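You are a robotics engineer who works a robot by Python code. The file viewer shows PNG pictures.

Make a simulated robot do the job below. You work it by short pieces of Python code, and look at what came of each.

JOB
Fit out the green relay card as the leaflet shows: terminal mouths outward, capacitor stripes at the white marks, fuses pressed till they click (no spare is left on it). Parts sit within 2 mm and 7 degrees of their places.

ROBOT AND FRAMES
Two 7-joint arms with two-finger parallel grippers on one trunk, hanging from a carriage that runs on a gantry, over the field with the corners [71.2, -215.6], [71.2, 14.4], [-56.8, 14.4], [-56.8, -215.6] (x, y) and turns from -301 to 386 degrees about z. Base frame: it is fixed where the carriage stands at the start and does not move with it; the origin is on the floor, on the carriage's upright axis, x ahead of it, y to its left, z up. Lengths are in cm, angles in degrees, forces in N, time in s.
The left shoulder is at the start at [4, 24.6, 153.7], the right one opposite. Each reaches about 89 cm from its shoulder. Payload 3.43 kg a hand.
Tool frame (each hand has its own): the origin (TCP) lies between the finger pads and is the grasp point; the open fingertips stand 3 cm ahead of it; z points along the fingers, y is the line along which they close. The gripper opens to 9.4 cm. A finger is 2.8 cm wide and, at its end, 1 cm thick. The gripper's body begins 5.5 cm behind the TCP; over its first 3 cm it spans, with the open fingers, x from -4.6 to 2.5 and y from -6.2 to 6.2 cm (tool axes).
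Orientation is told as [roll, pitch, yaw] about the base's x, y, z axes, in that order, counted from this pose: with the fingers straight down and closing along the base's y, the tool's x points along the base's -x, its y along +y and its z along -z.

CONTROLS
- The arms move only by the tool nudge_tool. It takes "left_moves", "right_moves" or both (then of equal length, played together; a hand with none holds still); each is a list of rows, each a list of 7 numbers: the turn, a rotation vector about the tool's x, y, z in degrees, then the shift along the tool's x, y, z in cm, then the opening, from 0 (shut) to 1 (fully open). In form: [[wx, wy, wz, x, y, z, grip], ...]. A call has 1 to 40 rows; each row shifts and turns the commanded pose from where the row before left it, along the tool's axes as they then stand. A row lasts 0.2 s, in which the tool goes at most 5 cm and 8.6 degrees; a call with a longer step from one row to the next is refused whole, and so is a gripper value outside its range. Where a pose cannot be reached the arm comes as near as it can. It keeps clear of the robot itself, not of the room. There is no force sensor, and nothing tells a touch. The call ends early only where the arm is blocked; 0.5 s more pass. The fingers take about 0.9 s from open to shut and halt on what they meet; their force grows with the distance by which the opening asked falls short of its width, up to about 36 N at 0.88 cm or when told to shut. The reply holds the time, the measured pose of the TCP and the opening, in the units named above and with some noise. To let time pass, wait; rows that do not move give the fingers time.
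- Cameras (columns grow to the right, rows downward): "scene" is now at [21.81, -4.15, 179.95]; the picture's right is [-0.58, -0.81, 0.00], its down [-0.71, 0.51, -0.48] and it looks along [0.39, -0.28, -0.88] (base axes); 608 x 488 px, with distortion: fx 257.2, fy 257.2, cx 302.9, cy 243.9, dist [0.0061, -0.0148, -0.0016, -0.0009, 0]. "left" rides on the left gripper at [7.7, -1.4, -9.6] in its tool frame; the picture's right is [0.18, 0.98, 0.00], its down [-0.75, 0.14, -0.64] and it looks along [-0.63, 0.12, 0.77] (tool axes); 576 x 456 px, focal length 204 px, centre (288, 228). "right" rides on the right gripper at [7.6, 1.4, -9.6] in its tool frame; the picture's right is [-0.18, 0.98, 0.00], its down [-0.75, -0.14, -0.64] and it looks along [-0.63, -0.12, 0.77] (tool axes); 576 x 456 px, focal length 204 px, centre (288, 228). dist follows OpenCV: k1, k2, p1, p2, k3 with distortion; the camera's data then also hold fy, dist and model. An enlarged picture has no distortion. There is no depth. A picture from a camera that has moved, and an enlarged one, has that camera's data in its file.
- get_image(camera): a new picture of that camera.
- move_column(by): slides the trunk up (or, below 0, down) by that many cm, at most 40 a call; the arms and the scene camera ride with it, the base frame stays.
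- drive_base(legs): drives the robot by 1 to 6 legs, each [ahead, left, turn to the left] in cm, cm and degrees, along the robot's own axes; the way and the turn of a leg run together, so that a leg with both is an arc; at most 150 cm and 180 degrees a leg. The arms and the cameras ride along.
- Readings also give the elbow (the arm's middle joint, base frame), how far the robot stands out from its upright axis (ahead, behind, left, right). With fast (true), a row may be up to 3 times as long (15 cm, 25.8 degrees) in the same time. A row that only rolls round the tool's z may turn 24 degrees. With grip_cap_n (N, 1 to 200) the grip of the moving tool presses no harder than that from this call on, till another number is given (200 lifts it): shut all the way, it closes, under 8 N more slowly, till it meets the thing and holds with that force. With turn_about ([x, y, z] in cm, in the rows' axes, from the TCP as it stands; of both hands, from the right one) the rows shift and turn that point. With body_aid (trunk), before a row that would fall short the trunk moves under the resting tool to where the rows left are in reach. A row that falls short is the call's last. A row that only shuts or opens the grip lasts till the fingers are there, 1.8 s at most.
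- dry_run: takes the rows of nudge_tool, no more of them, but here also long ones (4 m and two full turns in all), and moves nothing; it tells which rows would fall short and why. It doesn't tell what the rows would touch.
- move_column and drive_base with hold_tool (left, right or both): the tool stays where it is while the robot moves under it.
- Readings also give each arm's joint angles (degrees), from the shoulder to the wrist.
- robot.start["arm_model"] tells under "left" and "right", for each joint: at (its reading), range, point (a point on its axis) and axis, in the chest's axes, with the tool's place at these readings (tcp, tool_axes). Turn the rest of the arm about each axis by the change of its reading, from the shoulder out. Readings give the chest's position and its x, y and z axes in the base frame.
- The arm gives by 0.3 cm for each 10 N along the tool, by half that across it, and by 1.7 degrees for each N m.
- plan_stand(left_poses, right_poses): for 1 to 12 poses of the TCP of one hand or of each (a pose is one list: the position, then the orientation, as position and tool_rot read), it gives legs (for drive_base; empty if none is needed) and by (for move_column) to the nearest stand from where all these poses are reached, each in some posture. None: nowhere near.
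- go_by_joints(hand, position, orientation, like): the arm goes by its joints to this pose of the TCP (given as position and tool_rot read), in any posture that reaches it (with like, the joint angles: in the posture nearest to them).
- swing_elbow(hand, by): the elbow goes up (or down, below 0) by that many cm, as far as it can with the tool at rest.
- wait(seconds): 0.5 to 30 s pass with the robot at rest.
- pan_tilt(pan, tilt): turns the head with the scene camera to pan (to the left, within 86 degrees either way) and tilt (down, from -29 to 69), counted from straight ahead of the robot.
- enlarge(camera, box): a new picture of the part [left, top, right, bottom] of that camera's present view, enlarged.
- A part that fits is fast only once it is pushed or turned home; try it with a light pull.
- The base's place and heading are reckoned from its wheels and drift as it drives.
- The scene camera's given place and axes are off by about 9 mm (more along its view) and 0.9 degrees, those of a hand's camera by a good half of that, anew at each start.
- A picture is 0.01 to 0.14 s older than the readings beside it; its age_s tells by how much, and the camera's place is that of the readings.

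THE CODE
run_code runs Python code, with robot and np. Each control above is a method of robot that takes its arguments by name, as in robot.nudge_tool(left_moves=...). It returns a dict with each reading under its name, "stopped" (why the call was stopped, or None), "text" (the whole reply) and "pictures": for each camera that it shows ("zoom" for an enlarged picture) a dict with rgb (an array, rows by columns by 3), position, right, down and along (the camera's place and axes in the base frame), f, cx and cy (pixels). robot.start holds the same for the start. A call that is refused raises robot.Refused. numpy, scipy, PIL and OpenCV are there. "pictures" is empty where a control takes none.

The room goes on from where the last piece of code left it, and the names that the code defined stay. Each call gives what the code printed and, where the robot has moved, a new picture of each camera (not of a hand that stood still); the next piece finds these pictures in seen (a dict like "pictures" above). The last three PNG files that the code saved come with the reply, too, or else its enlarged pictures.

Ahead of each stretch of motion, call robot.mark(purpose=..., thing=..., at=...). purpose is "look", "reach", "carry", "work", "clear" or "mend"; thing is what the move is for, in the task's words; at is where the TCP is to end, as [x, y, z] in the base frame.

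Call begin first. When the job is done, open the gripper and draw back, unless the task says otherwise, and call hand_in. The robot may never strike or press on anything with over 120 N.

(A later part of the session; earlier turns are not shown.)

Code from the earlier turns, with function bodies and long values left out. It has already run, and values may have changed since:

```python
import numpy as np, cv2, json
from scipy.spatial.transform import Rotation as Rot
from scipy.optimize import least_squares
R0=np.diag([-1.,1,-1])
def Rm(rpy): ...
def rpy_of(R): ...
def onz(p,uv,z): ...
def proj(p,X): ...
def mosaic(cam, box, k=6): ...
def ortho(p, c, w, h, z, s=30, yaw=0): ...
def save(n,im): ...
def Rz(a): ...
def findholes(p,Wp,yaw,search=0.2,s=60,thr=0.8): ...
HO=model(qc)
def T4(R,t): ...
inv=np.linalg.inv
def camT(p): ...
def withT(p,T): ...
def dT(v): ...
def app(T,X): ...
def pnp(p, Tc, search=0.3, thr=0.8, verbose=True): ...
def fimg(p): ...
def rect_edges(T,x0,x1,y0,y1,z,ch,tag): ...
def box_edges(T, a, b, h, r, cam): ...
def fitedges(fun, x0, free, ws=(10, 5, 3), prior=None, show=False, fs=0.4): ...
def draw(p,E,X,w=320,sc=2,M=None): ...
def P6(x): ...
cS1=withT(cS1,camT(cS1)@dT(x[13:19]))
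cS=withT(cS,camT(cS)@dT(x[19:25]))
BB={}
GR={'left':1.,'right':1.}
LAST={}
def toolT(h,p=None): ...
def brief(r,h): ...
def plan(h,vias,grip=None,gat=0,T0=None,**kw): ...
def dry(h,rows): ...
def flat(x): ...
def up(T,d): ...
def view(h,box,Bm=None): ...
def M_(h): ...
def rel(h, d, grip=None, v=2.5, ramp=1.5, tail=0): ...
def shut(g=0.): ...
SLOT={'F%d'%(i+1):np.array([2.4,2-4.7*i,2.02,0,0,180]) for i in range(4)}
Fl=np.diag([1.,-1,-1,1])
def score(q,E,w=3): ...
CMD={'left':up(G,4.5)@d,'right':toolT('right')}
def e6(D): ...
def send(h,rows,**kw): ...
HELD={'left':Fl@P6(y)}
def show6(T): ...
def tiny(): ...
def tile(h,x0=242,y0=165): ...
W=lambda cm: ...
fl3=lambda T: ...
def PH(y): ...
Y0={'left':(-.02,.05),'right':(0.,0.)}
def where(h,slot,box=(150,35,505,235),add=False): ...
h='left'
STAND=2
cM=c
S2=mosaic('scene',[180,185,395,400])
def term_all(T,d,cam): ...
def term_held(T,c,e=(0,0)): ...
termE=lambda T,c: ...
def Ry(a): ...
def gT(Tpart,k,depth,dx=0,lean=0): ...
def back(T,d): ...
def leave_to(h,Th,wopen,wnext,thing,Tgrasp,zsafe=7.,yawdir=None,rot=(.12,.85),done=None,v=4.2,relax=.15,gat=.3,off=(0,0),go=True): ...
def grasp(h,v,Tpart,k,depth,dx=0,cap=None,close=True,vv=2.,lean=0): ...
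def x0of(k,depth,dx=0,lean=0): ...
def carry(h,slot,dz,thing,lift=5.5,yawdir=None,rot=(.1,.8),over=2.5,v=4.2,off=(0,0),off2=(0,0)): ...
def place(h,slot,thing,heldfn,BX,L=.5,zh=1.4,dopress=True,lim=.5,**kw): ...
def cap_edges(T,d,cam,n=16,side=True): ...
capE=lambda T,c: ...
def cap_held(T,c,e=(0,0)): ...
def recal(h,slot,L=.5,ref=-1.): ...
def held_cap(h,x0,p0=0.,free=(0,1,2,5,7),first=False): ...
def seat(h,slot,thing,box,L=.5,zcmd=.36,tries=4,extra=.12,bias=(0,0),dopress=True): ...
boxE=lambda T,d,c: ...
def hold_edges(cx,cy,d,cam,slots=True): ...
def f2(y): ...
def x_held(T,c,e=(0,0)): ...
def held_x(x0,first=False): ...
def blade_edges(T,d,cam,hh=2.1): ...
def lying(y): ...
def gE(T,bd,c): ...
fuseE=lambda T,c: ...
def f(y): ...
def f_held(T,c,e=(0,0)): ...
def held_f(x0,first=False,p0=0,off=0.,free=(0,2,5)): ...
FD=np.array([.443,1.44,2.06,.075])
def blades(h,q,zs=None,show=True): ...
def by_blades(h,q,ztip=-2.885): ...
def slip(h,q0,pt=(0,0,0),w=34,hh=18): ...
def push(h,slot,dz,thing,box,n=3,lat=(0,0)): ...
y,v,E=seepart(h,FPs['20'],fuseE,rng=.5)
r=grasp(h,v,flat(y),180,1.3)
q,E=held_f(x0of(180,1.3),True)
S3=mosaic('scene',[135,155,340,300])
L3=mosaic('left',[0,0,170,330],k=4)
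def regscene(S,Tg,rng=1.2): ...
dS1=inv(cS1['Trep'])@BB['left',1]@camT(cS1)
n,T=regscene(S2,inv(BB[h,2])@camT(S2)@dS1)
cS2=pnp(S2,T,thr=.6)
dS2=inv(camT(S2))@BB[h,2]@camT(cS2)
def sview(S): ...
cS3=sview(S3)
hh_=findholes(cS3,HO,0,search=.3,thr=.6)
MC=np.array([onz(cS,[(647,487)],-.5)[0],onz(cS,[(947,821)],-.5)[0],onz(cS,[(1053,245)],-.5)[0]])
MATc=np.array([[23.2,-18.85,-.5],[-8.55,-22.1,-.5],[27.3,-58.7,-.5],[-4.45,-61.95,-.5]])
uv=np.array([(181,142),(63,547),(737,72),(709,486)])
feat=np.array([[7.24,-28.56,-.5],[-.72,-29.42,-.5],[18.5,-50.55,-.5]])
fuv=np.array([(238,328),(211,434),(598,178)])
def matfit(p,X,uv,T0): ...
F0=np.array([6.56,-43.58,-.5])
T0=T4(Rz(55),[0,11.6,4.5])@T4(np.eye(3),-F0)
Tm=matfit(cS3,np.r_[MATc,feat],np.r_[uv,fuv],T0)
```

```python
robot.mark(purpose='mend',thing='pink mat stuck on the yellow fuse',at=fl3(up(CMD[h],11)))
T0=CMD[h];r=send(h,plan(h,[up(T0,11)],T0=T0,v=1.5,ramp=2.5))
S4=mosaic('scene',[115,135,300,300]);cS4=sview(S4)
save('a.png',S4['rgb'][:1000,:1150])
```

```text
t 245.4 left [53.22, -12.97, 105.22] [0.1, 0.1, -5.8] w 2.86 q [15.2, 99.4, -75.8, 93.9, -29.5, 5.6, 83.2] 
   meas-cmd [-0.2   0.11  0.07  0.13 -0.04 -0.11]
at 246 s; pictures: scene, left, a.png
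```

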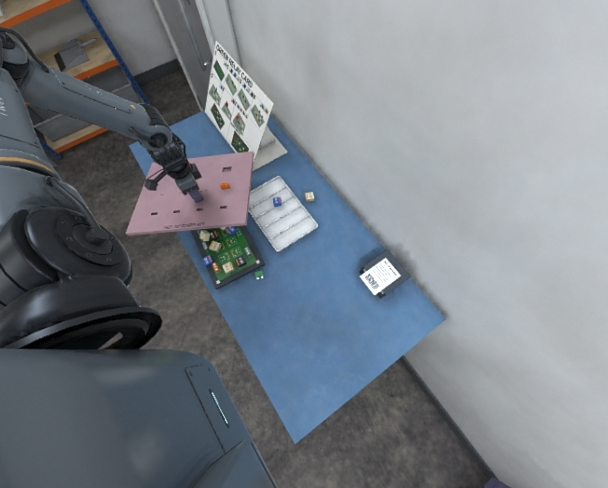

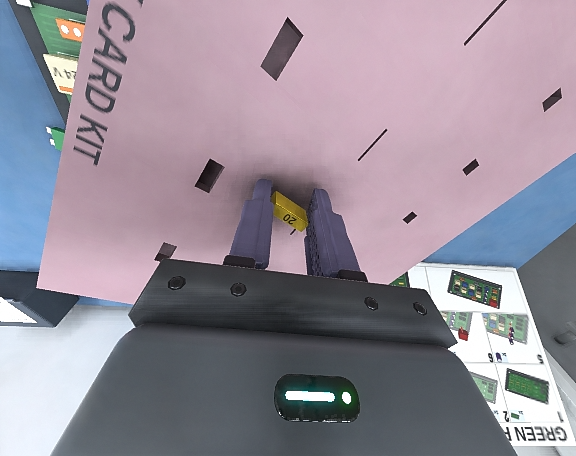

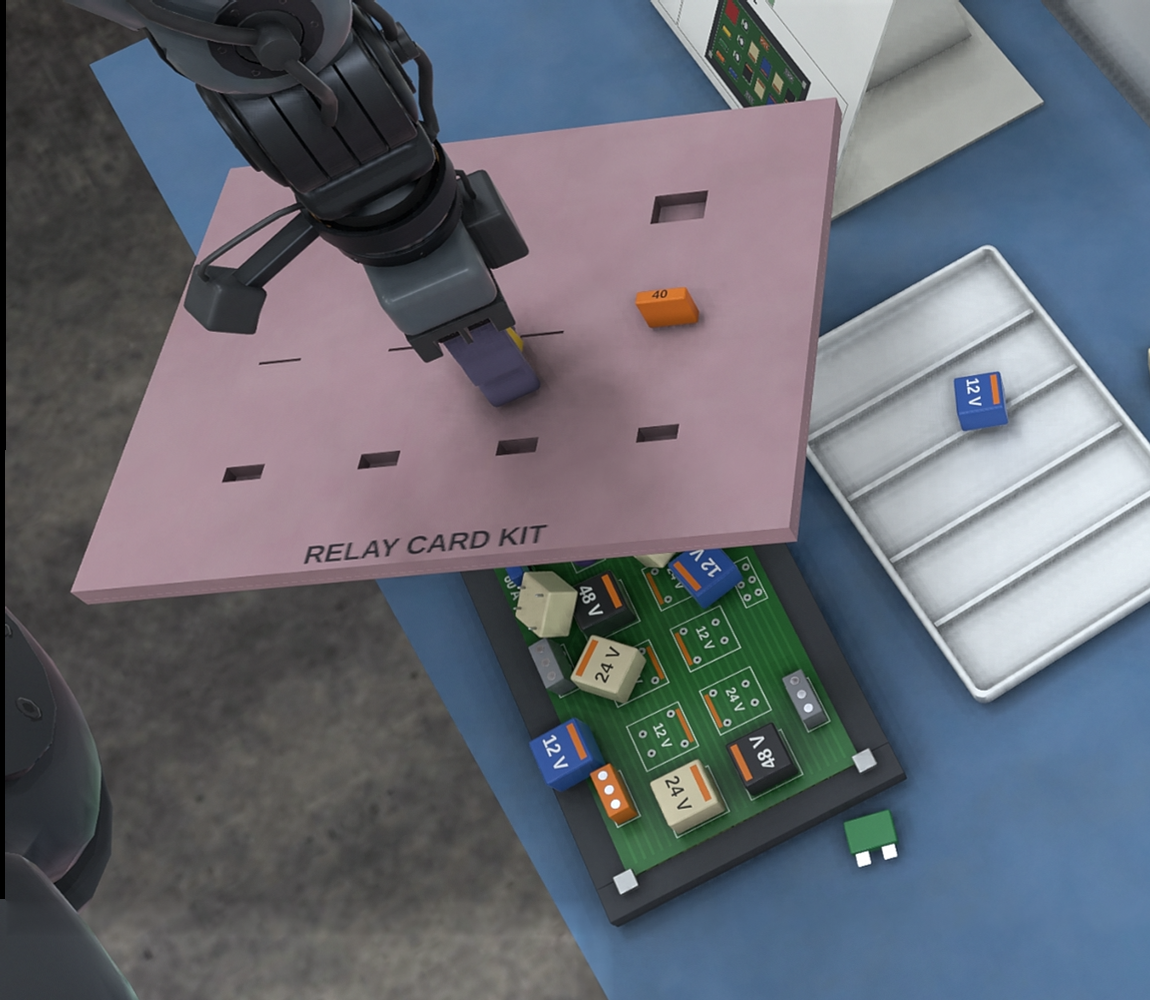

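```python
uv=np.array([(231,168),(72,592),(836,98),(790,528),(280,361),(243,472),(679,206)])
Tm=matfit(cS4,np.r_[MATc,feat],uv,up(Tm,9));print(app(Tm,MATc),app(Tm,F0),show6(Tm)[3:])
Tt=inv(BB[h,2])@toolT(h);print('tool',show6(Tt))
# the same from the hand camera
vM=view(h,[20,0,575,300]);save('a.png',cv2.resize(vM['rgb'],None,fx=.4,fy=.4,interpolation=cv2.INTER_AREA))
im=cS4['rgb'].copy()
for u in proj(cS4,HO):cv2.circle(im,(int(u[0]),int(u[1])),2,(255,0,255),-1)
save('b.png',cv2.resize(im[530:940,460:920],None,fx=1.6,fy=1.6,interpolation=cv2.INTER_CUBIC))
```

```text
res 1.9
[[-11.145  38.586   8.516]
 [-25.882  10.588  12.704]
 [ 24.351  20.643  13.305]
 [  9.613  -7.355  17.494]] [ 0.34  11.585 13.759] [-7.66   6.798 56.396]
tool [ -0.332  11.528  17.689 179.748  -0.114 179.842]
at 246 s; pictures: a.png, b.png
```

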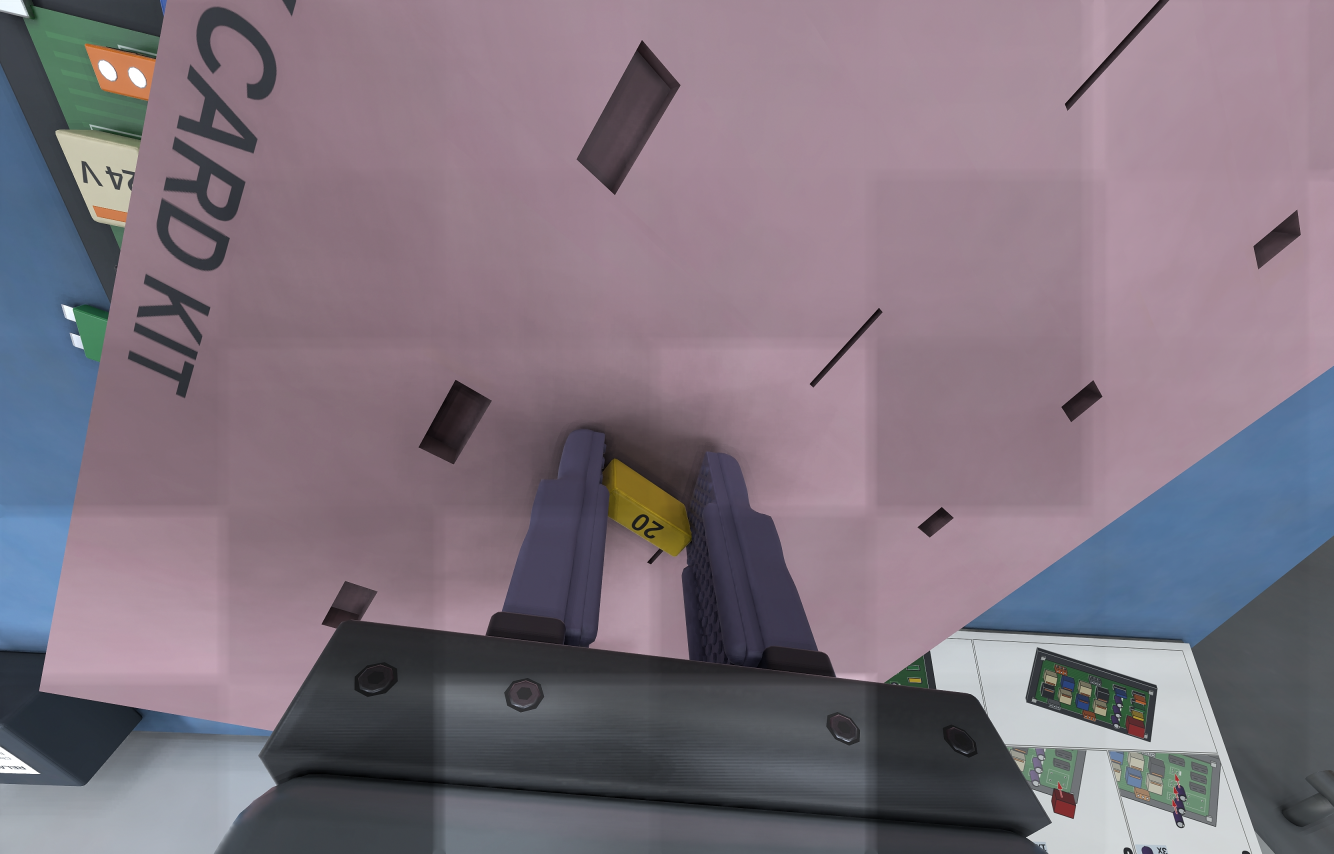

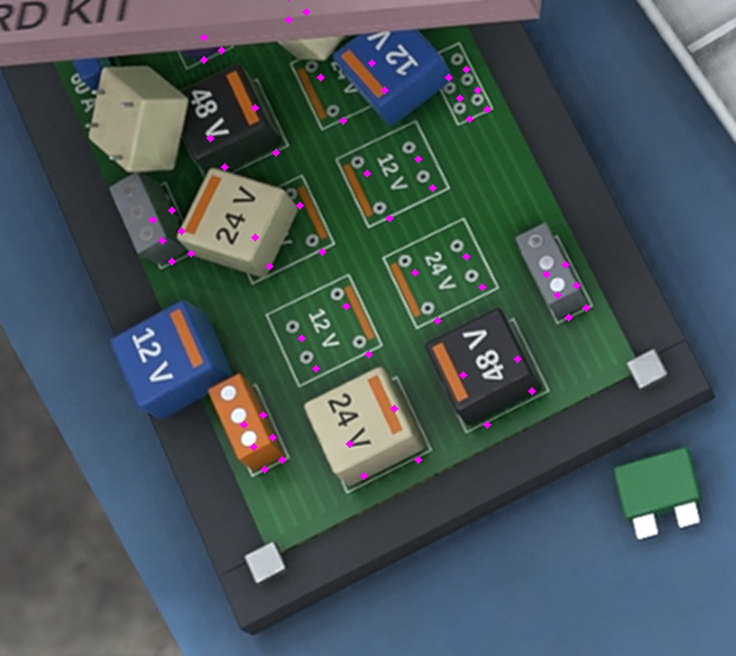

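```python
Bm=BB[h,2];Tt=inv(Bm)@CMD[h];fb=app(Tm,F0);fb[:2]=Tt[:2,3]+[.1,0]
Fdest=np.array([6.75,-45.55,-.5])
Tend=Bm@T4(np.eye(3),Fdest+[0,0,8])@T4(Rz(-56.4),[0,0,0])@T4(np.eye(3),-fb)@Tt
print(fl3(Tend),rpy_of(Tend[:3,:3]))
robot.mark(purpose='mend',thing='pink mat back to its place',at=fl3(up(Tend,-8)))
T0=CMD[h];z=T0[2,3]+2
rows=plan(h,[[T0[0,3],T0[1,3]-5,z],[Tend[0,3],Tend[1,3]+2,z],Tend],T0=T0,v=2.4,w=3.5,rot=(.15,.85),blend=4,ramp=4);dry(h,rows)
r=send(h,rows)
S5=mosaic('scene',[180,185,400,420]);cS5=sview(S5)
save('a.png',cv2.resize(S5['rgb'],None,fx=.7,fy=.7,interpolation=cv2.INTER_AREA))
```

```text
[54.7, -70.4, 98.9] [  0.05    0.    -62.108]
dry 31 every row is in reach
t 252.8 left [54.56, -70.32, 99.01] [0.2, 0.2, -61.9] w 2.82 q [56.3, 18.7, -117.4, 111.9, -65.6, -43.6, 119.3] 
   meas-cmd [-0.16  0.28 -0.25  0.21 -0.04 -0.05]
at 253 s; pictures: scene, left, a.png
```

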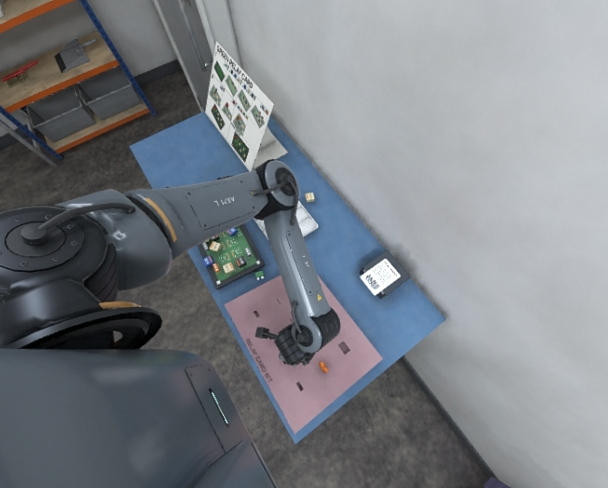

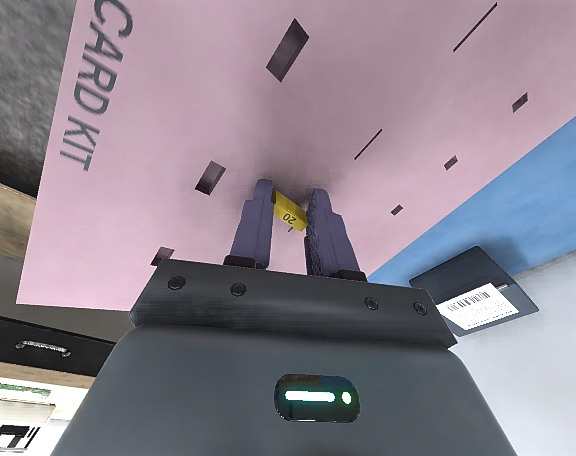

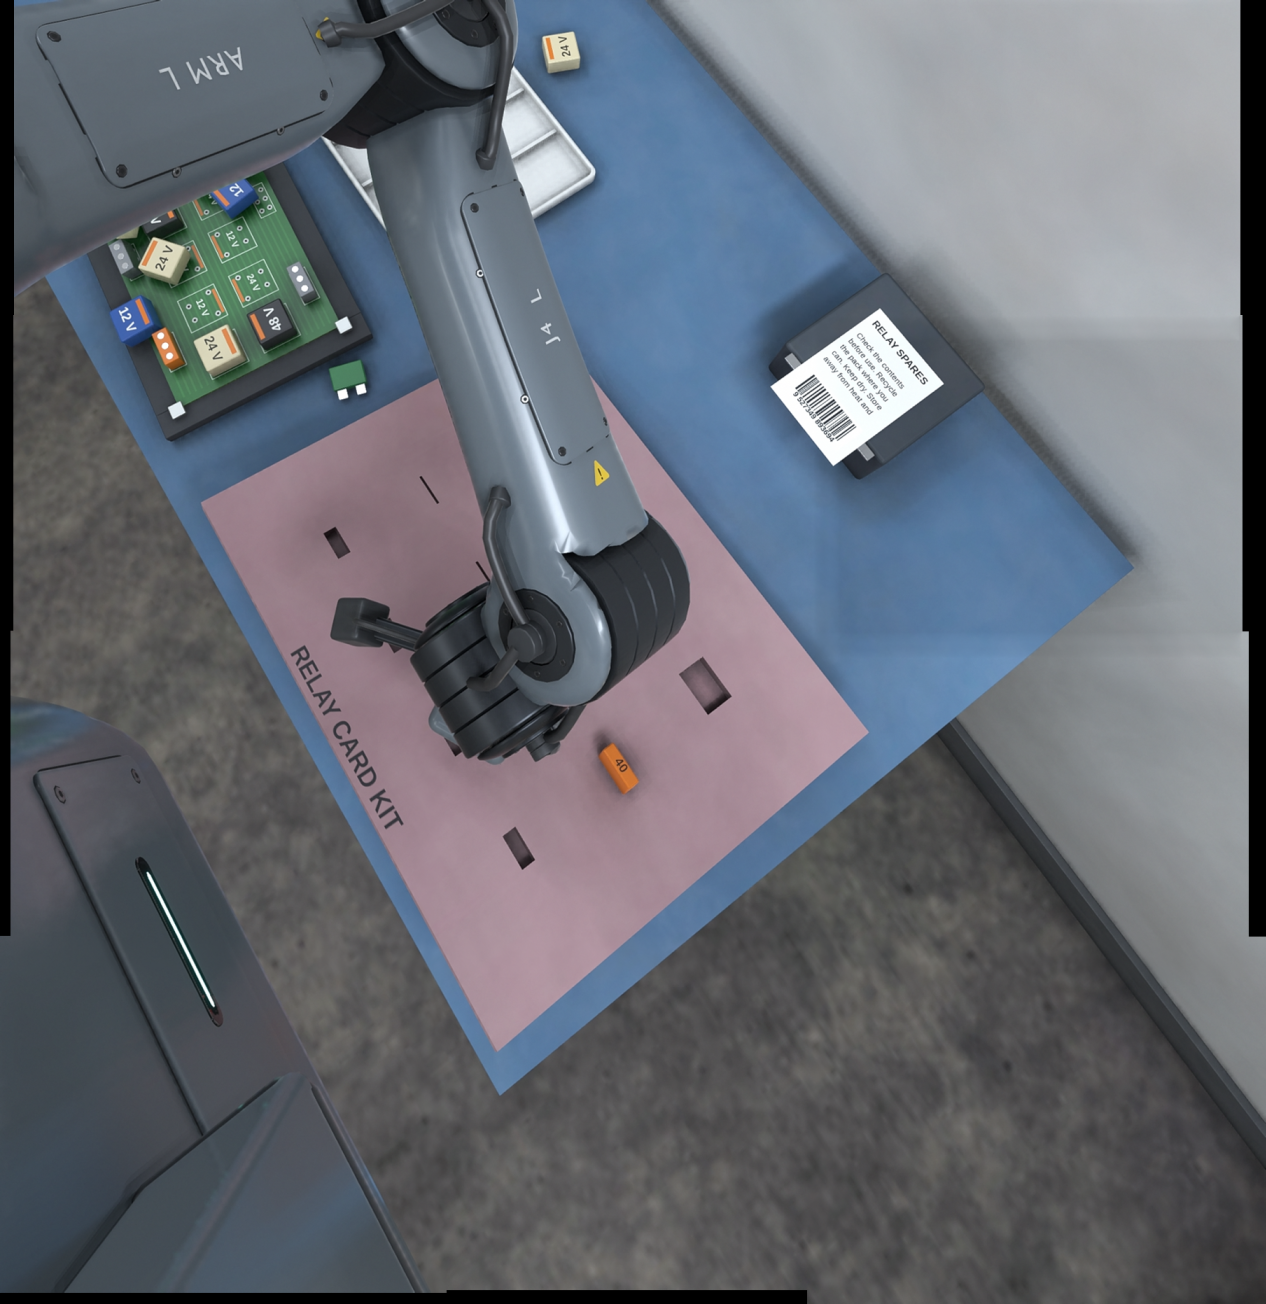

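```python
k7=1/.7
uv=np.array([(201,503),(868,732),(498,1050),(429,489),(336,542),(705,685)])*k7
X=np.r_[MATc[1:],feat]
T0_=T4(np.eye(3),Fdest+[0,0,8])@T4(Rot.from_euler('xy',[-8,6],degrees=True).as_matrix(),[0,0,0])@T4(np.eye(3),-F0)
Tm=matfit(cS5,X,uv,T0_);print(app(Tm,MATc),app(Tm,F0),show6(Tm)[3:])
print('tool',show6(inv(Bm)@toolT(h)))
a=[ortho(p,[6,-14],16,12,0,s=30) for p in(cS2,cS5)]
b=[ortho(p,[37,1],12,12,.7,s=30) for p in(cS2,cS5)]
save('a.png',np.vstack([np.hstack([a[0],b[0]]),np.hstack([a[1],b[1]])]))
```

```text
res 1.9
[[ 23.139 -21.955  -0.972]
 [ -7.671 -24.137   7.068]
 [ 27.394 -61.404   4.546]
 [ -3.415 -63.586  12.586]] [  7.15  -45.817   6.991] [-9.647 13.683 -1.903]
tool [  6.541 -45.315  11.376 179.784  -0.277 123.76 ]
at 253 s; pictures: a.png
```

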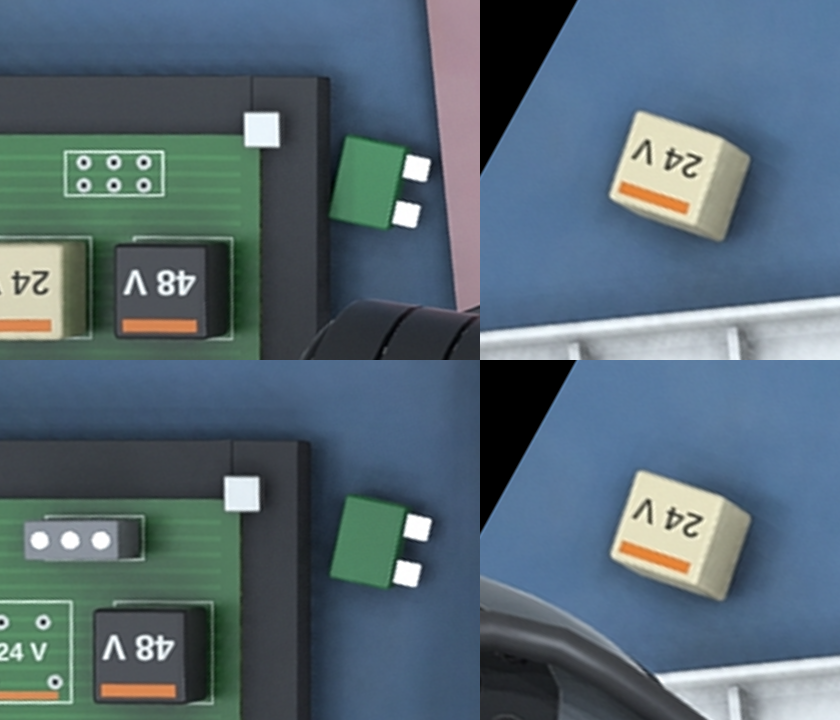

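```python
T0=CMD[h];Tn=T0.copy();Tn[:3,3]+=[-.3,-.2,-7.0]
r=send(h,plan(h,[Tn],T0=T0,v=1.0,ramp=3))
S6=mosaic('scene',[215,250,395,420]);cS6=sview(S6)
t1=tile(h)
save('a.png',np.hstack([cv2.resize(S6['rgb'],None,fx=.55,fy=.55,interpolation=cv2.INTER_AREA)[:700],np.pad(t1['rgb'],((0,min(700,int(round(S6['rgb'].shape[0]*.55)))-456),(0,0),(0,0)))]))
```

```text
t 255.4 left [54.15, -70.54, 91.92] [0.8, 0.1, -61.9] w 2.82 q [51.3, 16.6, -122.4, 100.1, -51.5, -44.3, 106.8] 
   meas-cmd [-0.58  0.06 -0.17  0.18 -0.26  0.12]
at 256 s; pictures: scene, left, a.png
```

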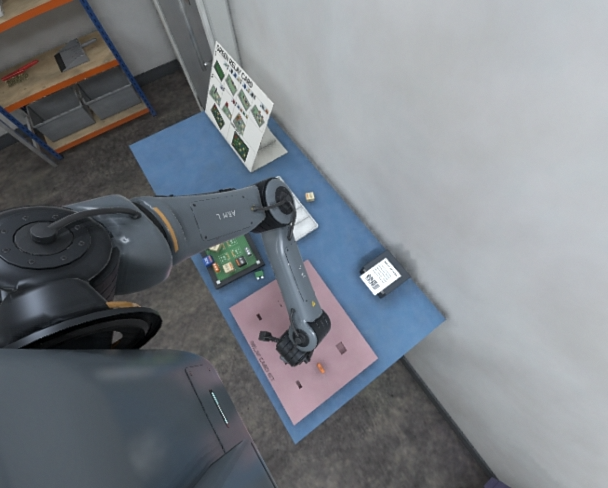

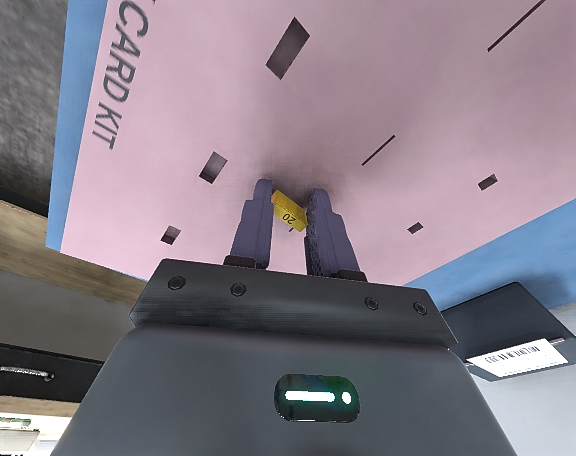

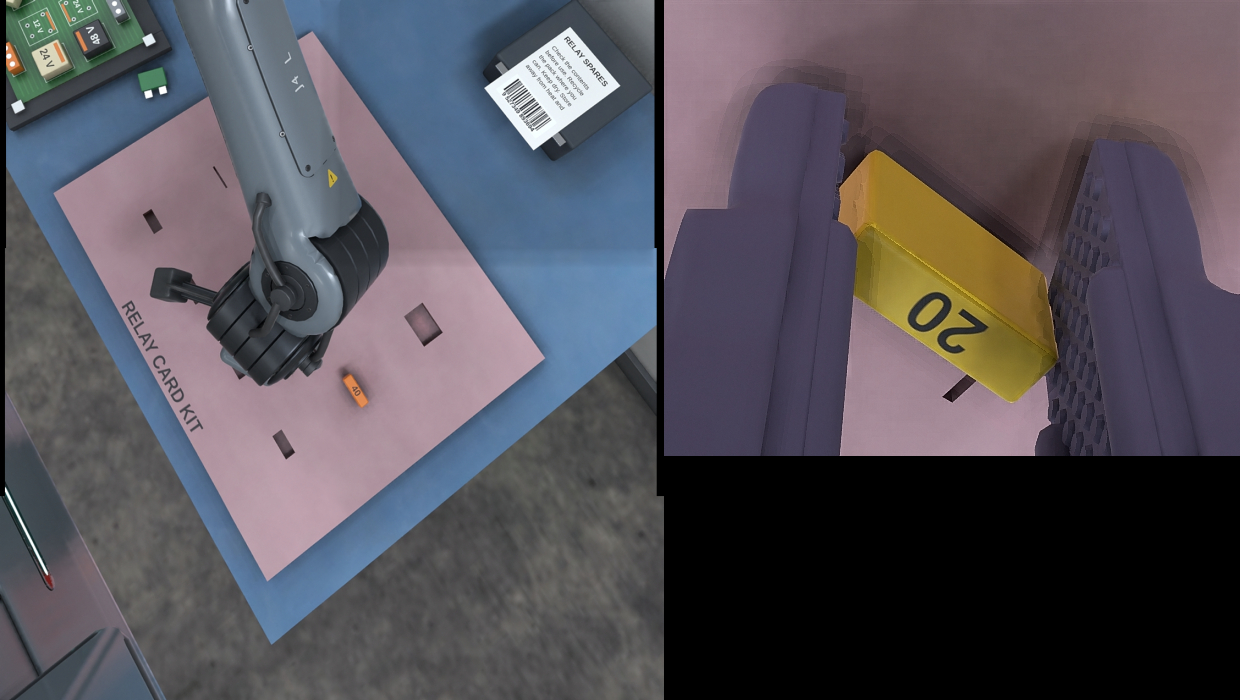

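```python
uv=np.array([(313,32),(54,191),(545,358),(268,581)])/.55
Tm=matfit(cS6,MATc,uv,T4(np.eye(3),[0,-2,.5]));print(app(Tm,MATc),app(Tm,F0),show6(Tm)[3:]);print('flat',onz(cS6,uv,-.5))
print('tool',show6(inv(Bm)@toolT(h)))
q=withT(t1,M_(h));fimg(q)
f=lambda y:[(q,{k:e_ for k,e_ in box_edges(Fl@PH(y),*FD,q['position']).items()})]
pts=np.array([(876-664,151),(1046-664,275),(1057-664,357),(1014-664,402)])
def cor(y): return proj(q,app(Fl@PH(y),[(-.44,-1.44,-2.06),(-.44,1.44,-2.06),(-.44,1.44,0),(.44,1.44,0)]))
s=least_squares(lambda y:np.r_[(cor(y)-pts).ravel(),(y[1]+.02)*100],[-.2,0,-1.7,0,0,-205]);print(s.x,np.abs(s.fun).max())
save('a.png',draw(q,f(s.x)[0][1],[0,0,2.5],w=400,sc=1.1))
```

```text
res 0.6
[[ 23.949 -21.609  -1.267]
 [ -7.795 -24.297   0.663]
 [ 27.364 -61.522  -1.045]
 [ -4.38  -64.211   0.885]] [  6.921 -46.04    0.014] [-0.672  3.416 -1.013]
flat [[ 23.839 -21.854  -0.5  ]
 [ -8.032 -24.     -0.5  ]
 [ 27.262 -61.426  -0.5  ]
 [ -4.584 -64.471  -0.5  ]]
tool [  6.096 -45.687   4.206 179.375  -0.056 123.685]
[  -0.715   -0.029   -1.897   -2.068    6.459 -206.683] 2.477598905409934
at 256 s; pictures: a.png
```

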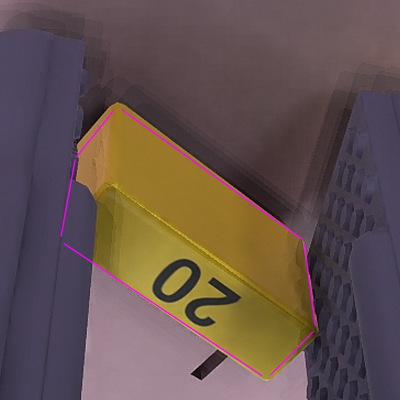

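```python
Bt=Bm.copy()
T0=CMD[h];Tn=T0.copy();Tn[:3,3]+=[-.1,.6,-.65]
r=send(h,plan(h,[Tn],T0=T0,v=.4,ramp=1)+[[0,0,0,0,0,0,0.]]+shut(W(4.6)))
v=view(h,[243,165,333,235]);fimg(v)
Pf=camT(v)@inv(M_(h))@Fl@PH(s.x);y0=show6(Pf);print(y0)
save('a.png',draw(v,fuseE(Pf,v['position']),y0[:3]-[0,0,1],w=500,sc=1.2))
```

```text
t 257.8 left [54.13, -70.02, 91.25] [0.1, 0.0, -61.9] w 4.65 q [51.1, 17.6, -123.1, 99.4, -48.9, -43.5, 104.3] 
   meas-cmd [-0.07 -0.14 -0.19  0.06 -0.12 -0.01]
[  6.551 -45.709   1.784   4.937  -4.903 -83.313]
at 258 s; pictures: scene, left, a.png
```

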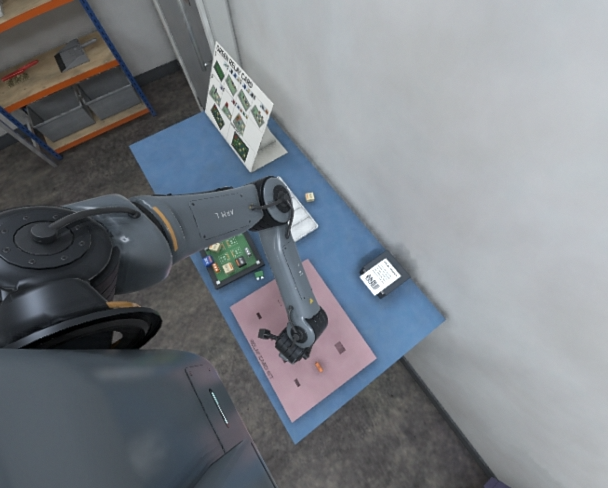

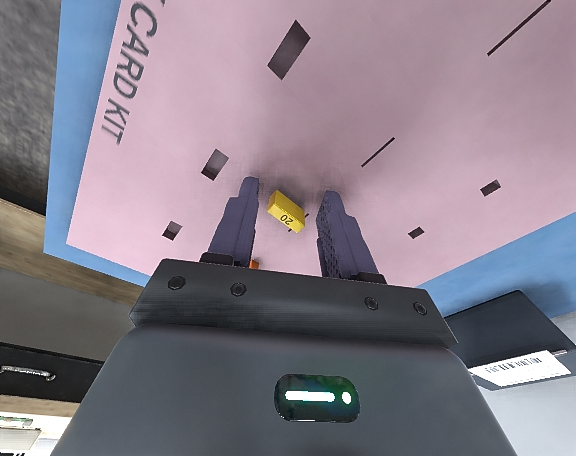

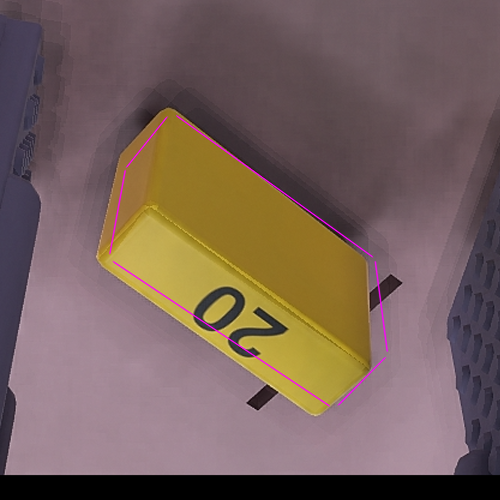

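```python
y=np.r_[y0[:2],1.7,0,0,-85.];g=np.arange(-.5,.51,.1)
y[:2]+=max((score(v,fuseE(P6(y+[a,b,0,0,0,0]),v['position']),6),a,b) for a in g for b in g)[1:]
y,inf=fitedges(lambda y:[(v,fuseE(P6(y),v['position']))],y,range(6),ws=(12,8,5,3),prior=lambda y:np.repeat((y[2]-1.7)/.15*.1,4));print(y,inf['med'],inf['inl'])
im=draw(v,fuseE(P6(y),v['position']),y[:3]-[0,0,1],w=450,sc=1.2);save('a.png',im)
yY=y.copy()
# right hand: closed fingertips on the mat, leaning 30 degrees to the right
tipc=np.array([4.5,-52.7,.22]);Rr=Rz(90)@Ry(-30)@R0
pt=app(Bt,tipc);Tr_=T4(Rr,pt-3*Rr[:,2]);print(fl3(Tr_),rpy_of(Rr))
CMD['right']=toolT('right');GR['right']=1.
Th=up(Tr_,2.)
rowsR=plan('right',[Th[:3,3]+[2,-8,9],Th],T0=CMD['right'],grip=0.,gat=.1,rot=(0,.8),ramp=2.5);dry('right',rowsR)
```

```text
[  6.436 -45.796   1.967   3.338   0.046 -86.   ] 0.11756676993529983 0.9651162790697675
[51.8, -78.9, 90.4] [  0. -30.  90.]
dry 18 every row is in reach
at 258 s; pictures: scene, a.png
```

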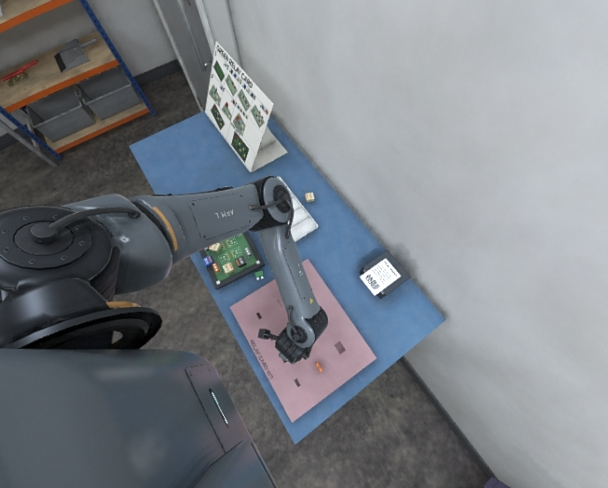

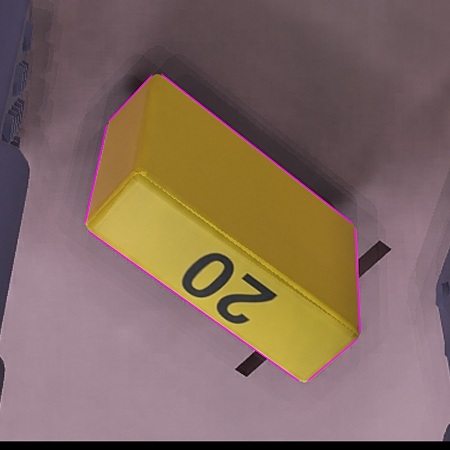

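```python
robot.mark(purpose='mend',thing='yellow 20 A fuse',at=fl3(Bt@gT(P6(yY),180,1.4)))
r=grasp(h,v,P6(yY),180,1.35,vv=1.)
q,E=held_f(x0of(180,1.4),True);q0=q
robot.mark(purpose='mend',thing='pink mat, to hold it down',at=fl3(Tr_))
r=send('right',rowsR)
save('a.png',draw(q,E,[0,0,3],w=400,sc=1.2))
```

```text
t 260.5 left [54.24, -70.74, 91.08] [3.1, 0.0, -91.7] w 2.79 q [51.9, 15.0, -125.8, 99.1, -47.2, -46.0, 76.8] 
   meas-cmd [ 0.13 -0.21 -0.18 -0.18 -0.19  0.01]
inhand [   0.035   -0.03    -1.606    0.05     0.    -180.119    0.       0.   ] med 0.07 inl 0.86 n 51
t 264.6 right [51.97, -78.9, 92.47] [0.1, -30.0, 90.1] w 0.03 q [1.8, 34.0, -69.3, 102.2, -25.5, -37.1, 7.8] 
   meas-cmd [-0.08 -0.02 -0.23 -0.04 -0.05 -0.06]
at 265 s; pictures: scene, right, left, a.png
```

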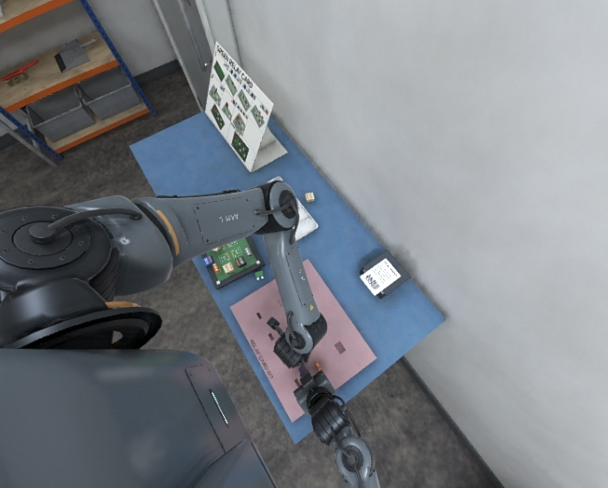

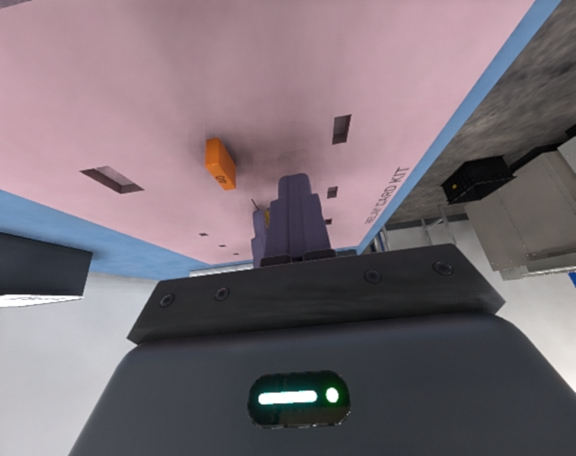

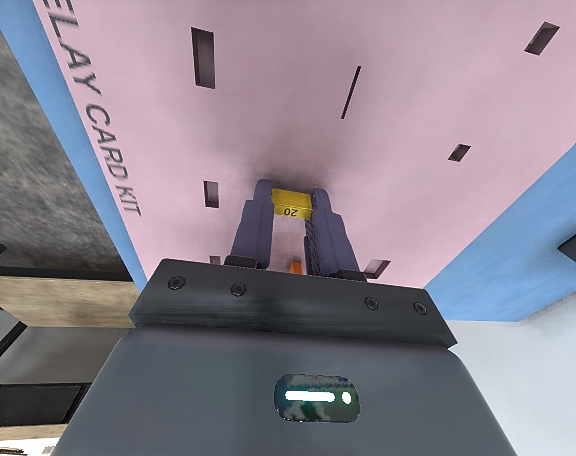

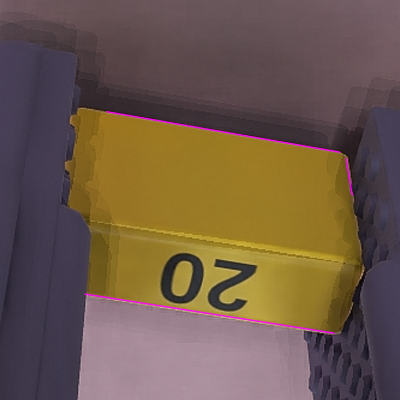

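```python
T0=CMD['right'];r=send('right',plan('right',[up(T0,-2.6)],T0=T0,v=.7,ramp=1.5))
robot.mark(purpose='mend',thing='yellow 20 A fuse, out of the mat',at=fl3(up(CMD[h],1.6)))
r=send(h,rel(h,T4(np.eye(3),[0,0,-1.6]),v=.35,ramp=1.5,tail=1))
print(r['right_position']);slip(h,q0)
t1=tile(h);t2=tile('right',222,175)
save('a.png',np.hstack([t1['rgb'],t2['rgb']]))
```

```text
t 265.9 right [51.95, -78.91, 90.55] [0.0, -30.3, 90.1] w 0.03 q [1.8, 32.7, -69.8, 98.0, -23.7, -34.3, 5.6] 
   meas-cmd [-0.09 -0.34 -0.19 -0.27 -0.1  -0.67]
t 267.6 left [54.18, -70.83, 91.79] [3.2, 0.2, -91.8] w 2.79 q [52.2, 15.5, -125.1, 100.4, -48.7, -46.6, 77.8] 
   meas-cmd [-0.03 -0.17 -0.12 -0.14 -0.2   0.87]
[51.95, -78.97, 90.94]
slip px (right, down) 0.45 -0.14 ncc 0.97  ~ cm up -0.003
at 268 s; pictures: scene, right, left, a.png
```

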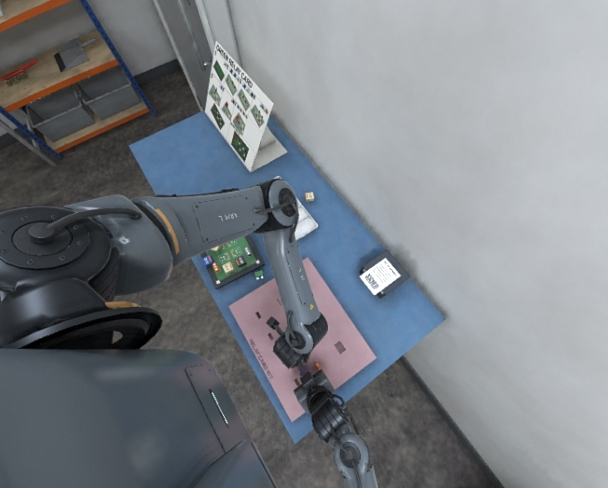

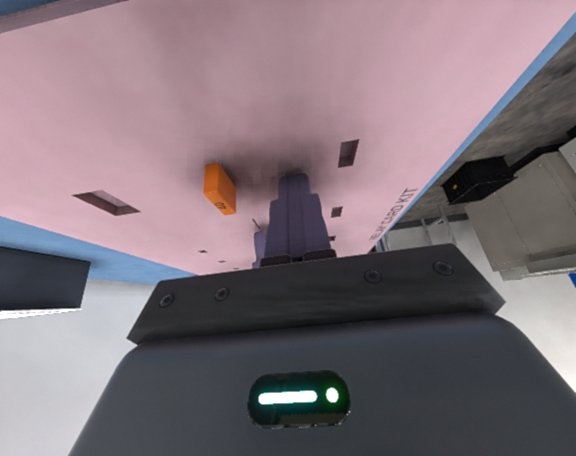

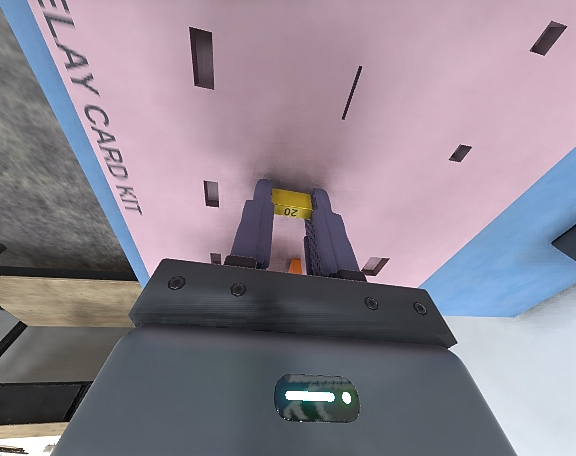

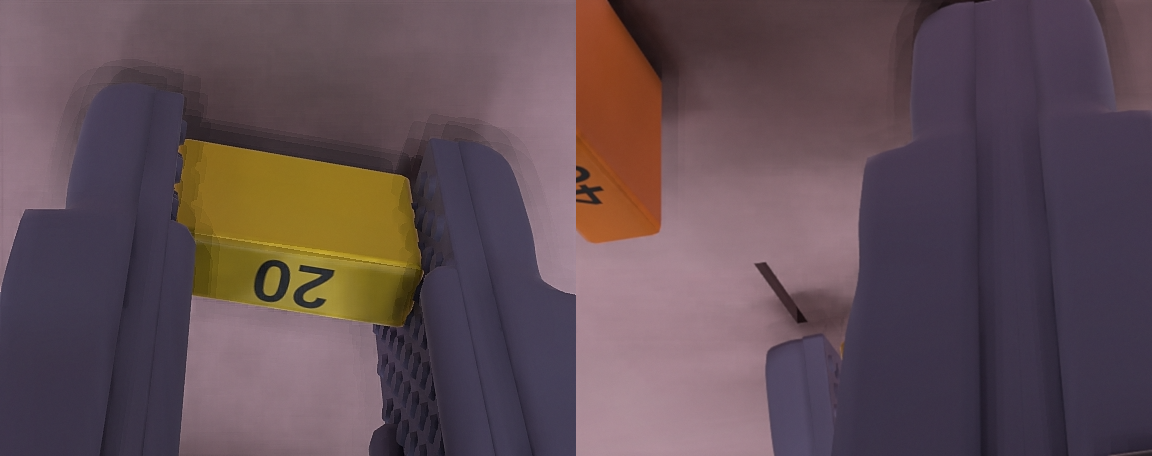

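```python
def about(p,w):  # rows that turn by w (deg, tool axes) about the point p
    R=Rot.from_rotvec(w,degrees=True).as_matrix();t=np.array(p)-R@p;return [*[float(a) for a in w],*[float(a) for a in t],float(GR[h])]
pv=np.array([0,0,4.1])
rows=[about(pv,[a,0,0]) for a in(3,3,-4,-4,-4,4,4,4,-3,-3)]+[[0,0,0,0,0,0,0.]]
r=send(h,rows);print(r['right_position']);slip(h,q0)
t1=tile(h);save('a.png',t1['rgb'])
```

```text
t 269.9 left [54.05, -70.62, 91.86] [2.5, 0.5, -91.6] w 2.79 q [51.8, 15.5, -124.2, 100.1, -50.4, -46.2, 78.4] 
   meas-cmd [ 0.59  0.41 -0.28  0.02 -0.29  0.74]
[51.83, -78.82, 90.69]
slip px (right, down) 0.92 -19.21 ncc 0.96  ~ cm up -0.369
at 270 s; pictures: scene, a.png
```

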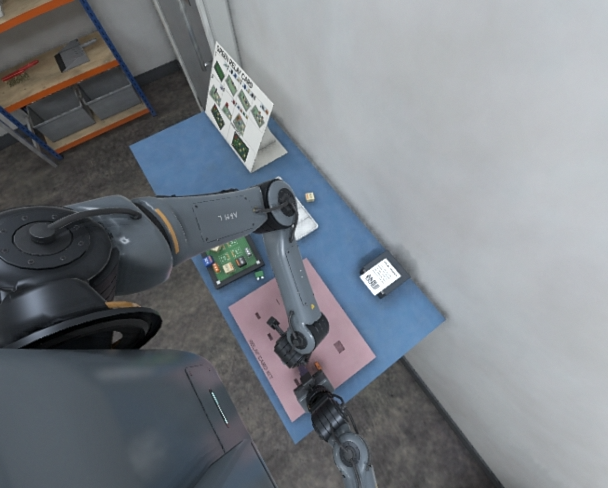

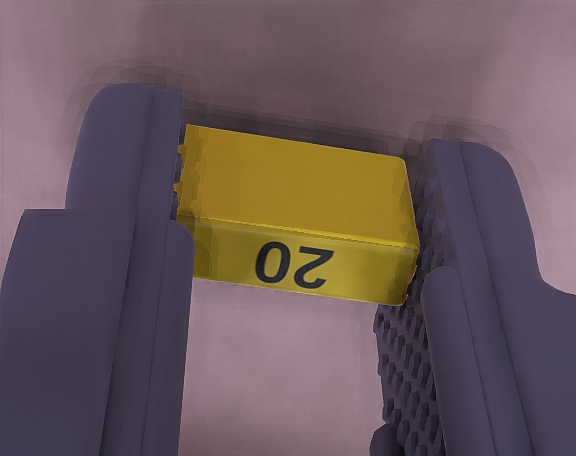

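```python
MF=T4(Rz(5.8),[0,0,-.5]);mi=inv(MF)
print(app(mi,[[-.72,-29.42,-.5],[7.24,-28.56,-.5],[7.99,-36.5,-.5],[9.57,-52.39,-.5],[15.96,-25.57,-.5],[16.62,-31.63,-.5],[17.22,-37.6,-.5],[18.5,-50.55,-.5],[6.56,-43.58,-.5]]))
cMs=[cM,cS1]
DK=(-1,-1,-1)
def pockets(T,d,which):
    x0,y0,p,ta,tb,fx,fa,fb=d;E={}
    for n in which:
        i=int(n[1])
        E.update(rect_edges(T,x0-ta,x0+ta,y0-p*i-tb,y0-p*i+tb,0,DK,n) if n[0]=='t' else rect_edges(T,fx-fa,fx+fa,y0-p*i-fb,y0-p*i+fb,0,DK,n))
    return E
d0=np.array([-3.69,-29.17,8,.47,1.1,4.31,.08,1.25])
f=lambda y:[(cM,pockets(T4(Rz(y[8]),[0,0,-.5]),y[:8],['t1','t2','t3','f0']))]
y,inf=fitedges(f,np.r_[d0,5.8],range(9),ws=(10,5,3),prior=lambda y:np.repeat([(y[8]-5.8)*3],4));print(y,inf['med'],inf['inl']);PK=y[:8].copy();MF=T4(Rz(y[8]),[0,0,-.5])
def matfuse(x0f,Tg=None):
    vv=mosaic(h,[180,15,370,225]);q=withT(vv,M_(h));fimg(q)
    yf,inf=fitedges(lambda y:[(q,f_held(Fl@PH(y),q['position']))],x0f,[0,2,5],ws=(8,4,3));Tf=Fl@PH(yf)
    # mat guess: fuse at its first spot in the mat, 0.3 cm out
    Tg=Tf@inv(P6([6.56,-43.58,1.9,3,0,-84.35]))@MF if Tg is None else Tg
    f=lambda d:[(q,pockets(Tg@dT(np.r_[d[:3],d[3:]-np.cross(d[:3],[2,-44,0])]),PK,['t1','t2','f1']))]
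    g=np.arange(-.6,.61,.15);d=np.r_[0,0,0,max((score(*f(np.r_[0,0,0,a,b,c_])[0],7),a,b,c_) for a in g for b in g for c_ in(-.6,-.3,0,.3,.6))[1:]]
    d,inf=fitedges(f,d,range(6),ws=(25,15,8,4));Tm_=Tg@dT(np.r_[d[:3],d[3:]-np.cross(d[:3],[2,-44,0])])
    print('fuse in hand',yf,'mat fit',inf['med'],inf['inl'],'fuse in mat',show6(inv(Tm_)@Tf),'blade tips z',app(inv(Tm_)@Tf,[[0,.8,-2.9],[0,-.8,-2.9]])[:,2])
    im=draw(q,{**f(d)[0][1],**f_held(Tf,q['position'])},[5,0,4],w=700,sc=.52);return yf,Tm_,im
yf,Tmh,im=matfuse(np.array([.03,-.03,-1.97,.05,0,-180]));save('a.png',im)
```

```text
[[ -3.689 -29.197   0.   ]
 [  4.317 -29.145   0.   ]
 [  4.261 -37.121   0.   ]
 [  4.227 -53.089   0.   ]
 [ 13.294 -27.052   0.   ]
 [ 13.339 -33.148   0.   ]
 [ 13.332 -39.148   0.   ]
 [ 13.297 -52.161   0.   ]
 [  2.122 -44.02    0.   ]]
[ -3.638 -29.156   7.977   0.507   1.145   4.343   0.096   1.292   5.707] 0.029565125473467173 1.0
fuse in hand [   0.053   -0.03    -1.977    0.05     0.    -179.254] mat fit 0.09079883050482287 1.0 fuse in mat [  2.151 -44.053   2.527   2.143  -0.691 -90.079] blade tips z [-0.341 -0.401]
at 270 s; pictures: a.png
```

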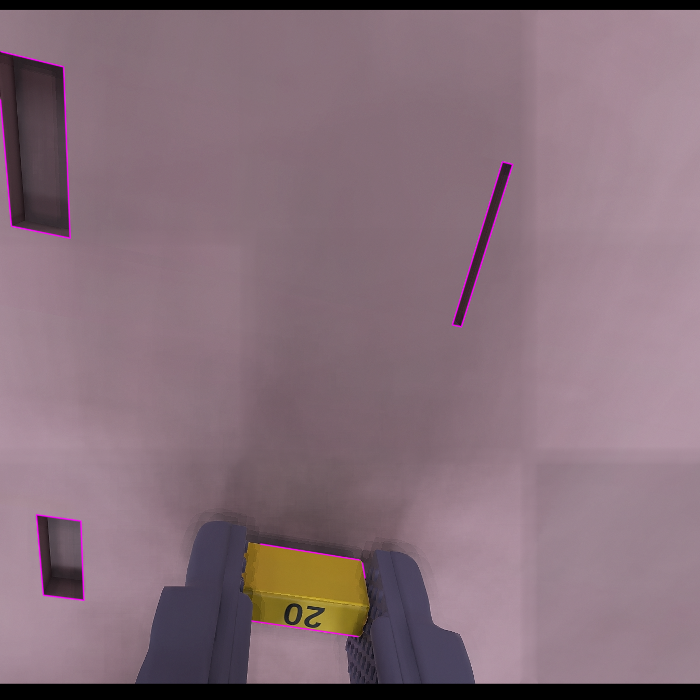

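```python
r=robot.wait(seconds=4);brief(r,'left');brief(r,'right');print(e6(inv(CMD[h])@toolT(h)).round(2))
yf,Tmh,im=matfuse(yf,Tmh);tiny()
```

```text
t 273.9 left [54.11, -70.76, 92.62] [3.1, 0.3, -91.4] w 2.79 q [52.2, 15.8, -123.8, 101.7, -51.4, -47.0, 79.5] 
t 273.9 right [51.82, -78.79, 90.65] [0.2, -30.4, 90.1] w 0.03 q [1.8, 32.6, -69.8, 97.8, -23.8, -34.1, 5.6] 
[ 0.23  0.09 -0.25 -0.18 -0.24 -0.03]
fuse in hand [   0.095   -0.03    -1.927    0.05     0.    -179.377] mat fit 0.09130903722479167 1.0 fuse in mat [  2.167 -44.188   3.656   2.939   0.285 -90.216] blade tips z [0.801 0.719]
at 274 s; pictures: scene, left, o.png
```

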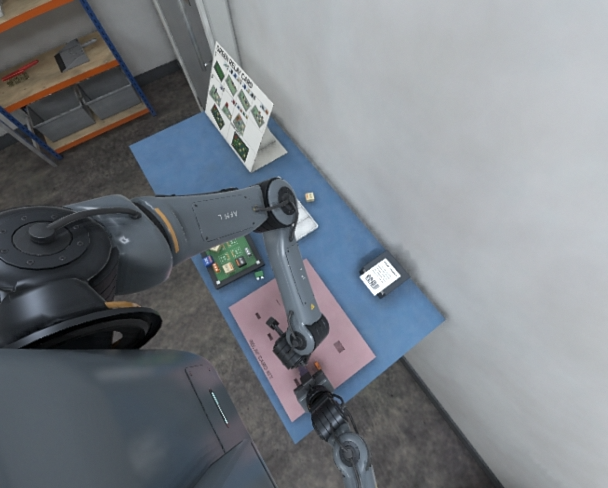

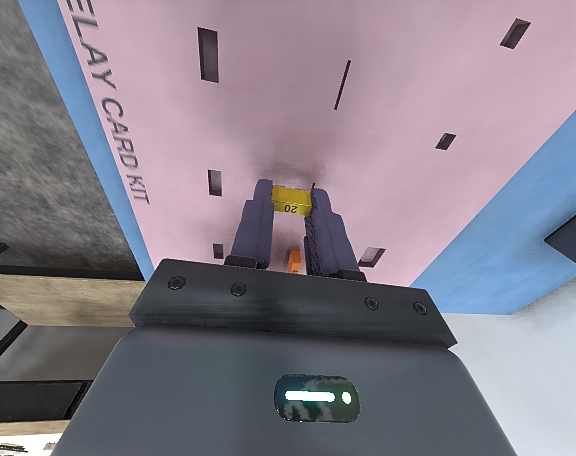

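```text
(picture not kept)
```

```python
robot.mark(purpose='clear',thing='pink mat',at=[58,-104,106])
T0=CMD['right'];Tn=T4(Rz(75)@Ry(-15)@R0,[58,-104,106])
r=send('right',plan('right',[T0[:3,3]+[0,-2.5,7],Tn],T0=T0,rot=(.3,1),ramp=2))
HELD[h]=Fl@PH(yf)
# the card has shifted: new estimate of its place
BB[h,2]=Bt@T4(np.eye(3),[-.13,.68,0]);BB[h,3]=BB[h,2].copy();STAND=3
Tg=T4(Rm([0,0,-5.6]),app(BB[h,3],[2.5,8,15]))
robot.mark(purpose='mend',thing='yellow 20 A fuse, toward its holder',at=fl3(Tg))
T0=CMD[h];rows=plan(h,[T0[:3,3]+[0,0,9],Tg],T0=T0,rot=(.15,.9),ramp=2.5,blend=4);dry(h,rows);r=send(h,rows)
```

```text
t 276.3 right [57.96, -103.93, 106.21] [0.2, -15.4, 74.9] w 0.03 q [3.8, 74.3, -51.8, 130.8, -46.5, -31.8, 44.3] 
   meas-cmd [-0.13 -0.28  0.07  0.1   0.02 -0.08]
dry 19 every row is in reach
t 280.5 left [55.39, -16.25, 102.48] [0.2, 0.0, -5.7] w 2.79 q [57.0, 94.0, -112.0, 93.7, -35.0, -1.1, 82.5] 
   meas-cmd [-0.14 -0.09  0.07  0.25 -0.08  0.04]
at 280 s; pictures: scene, right, left
```

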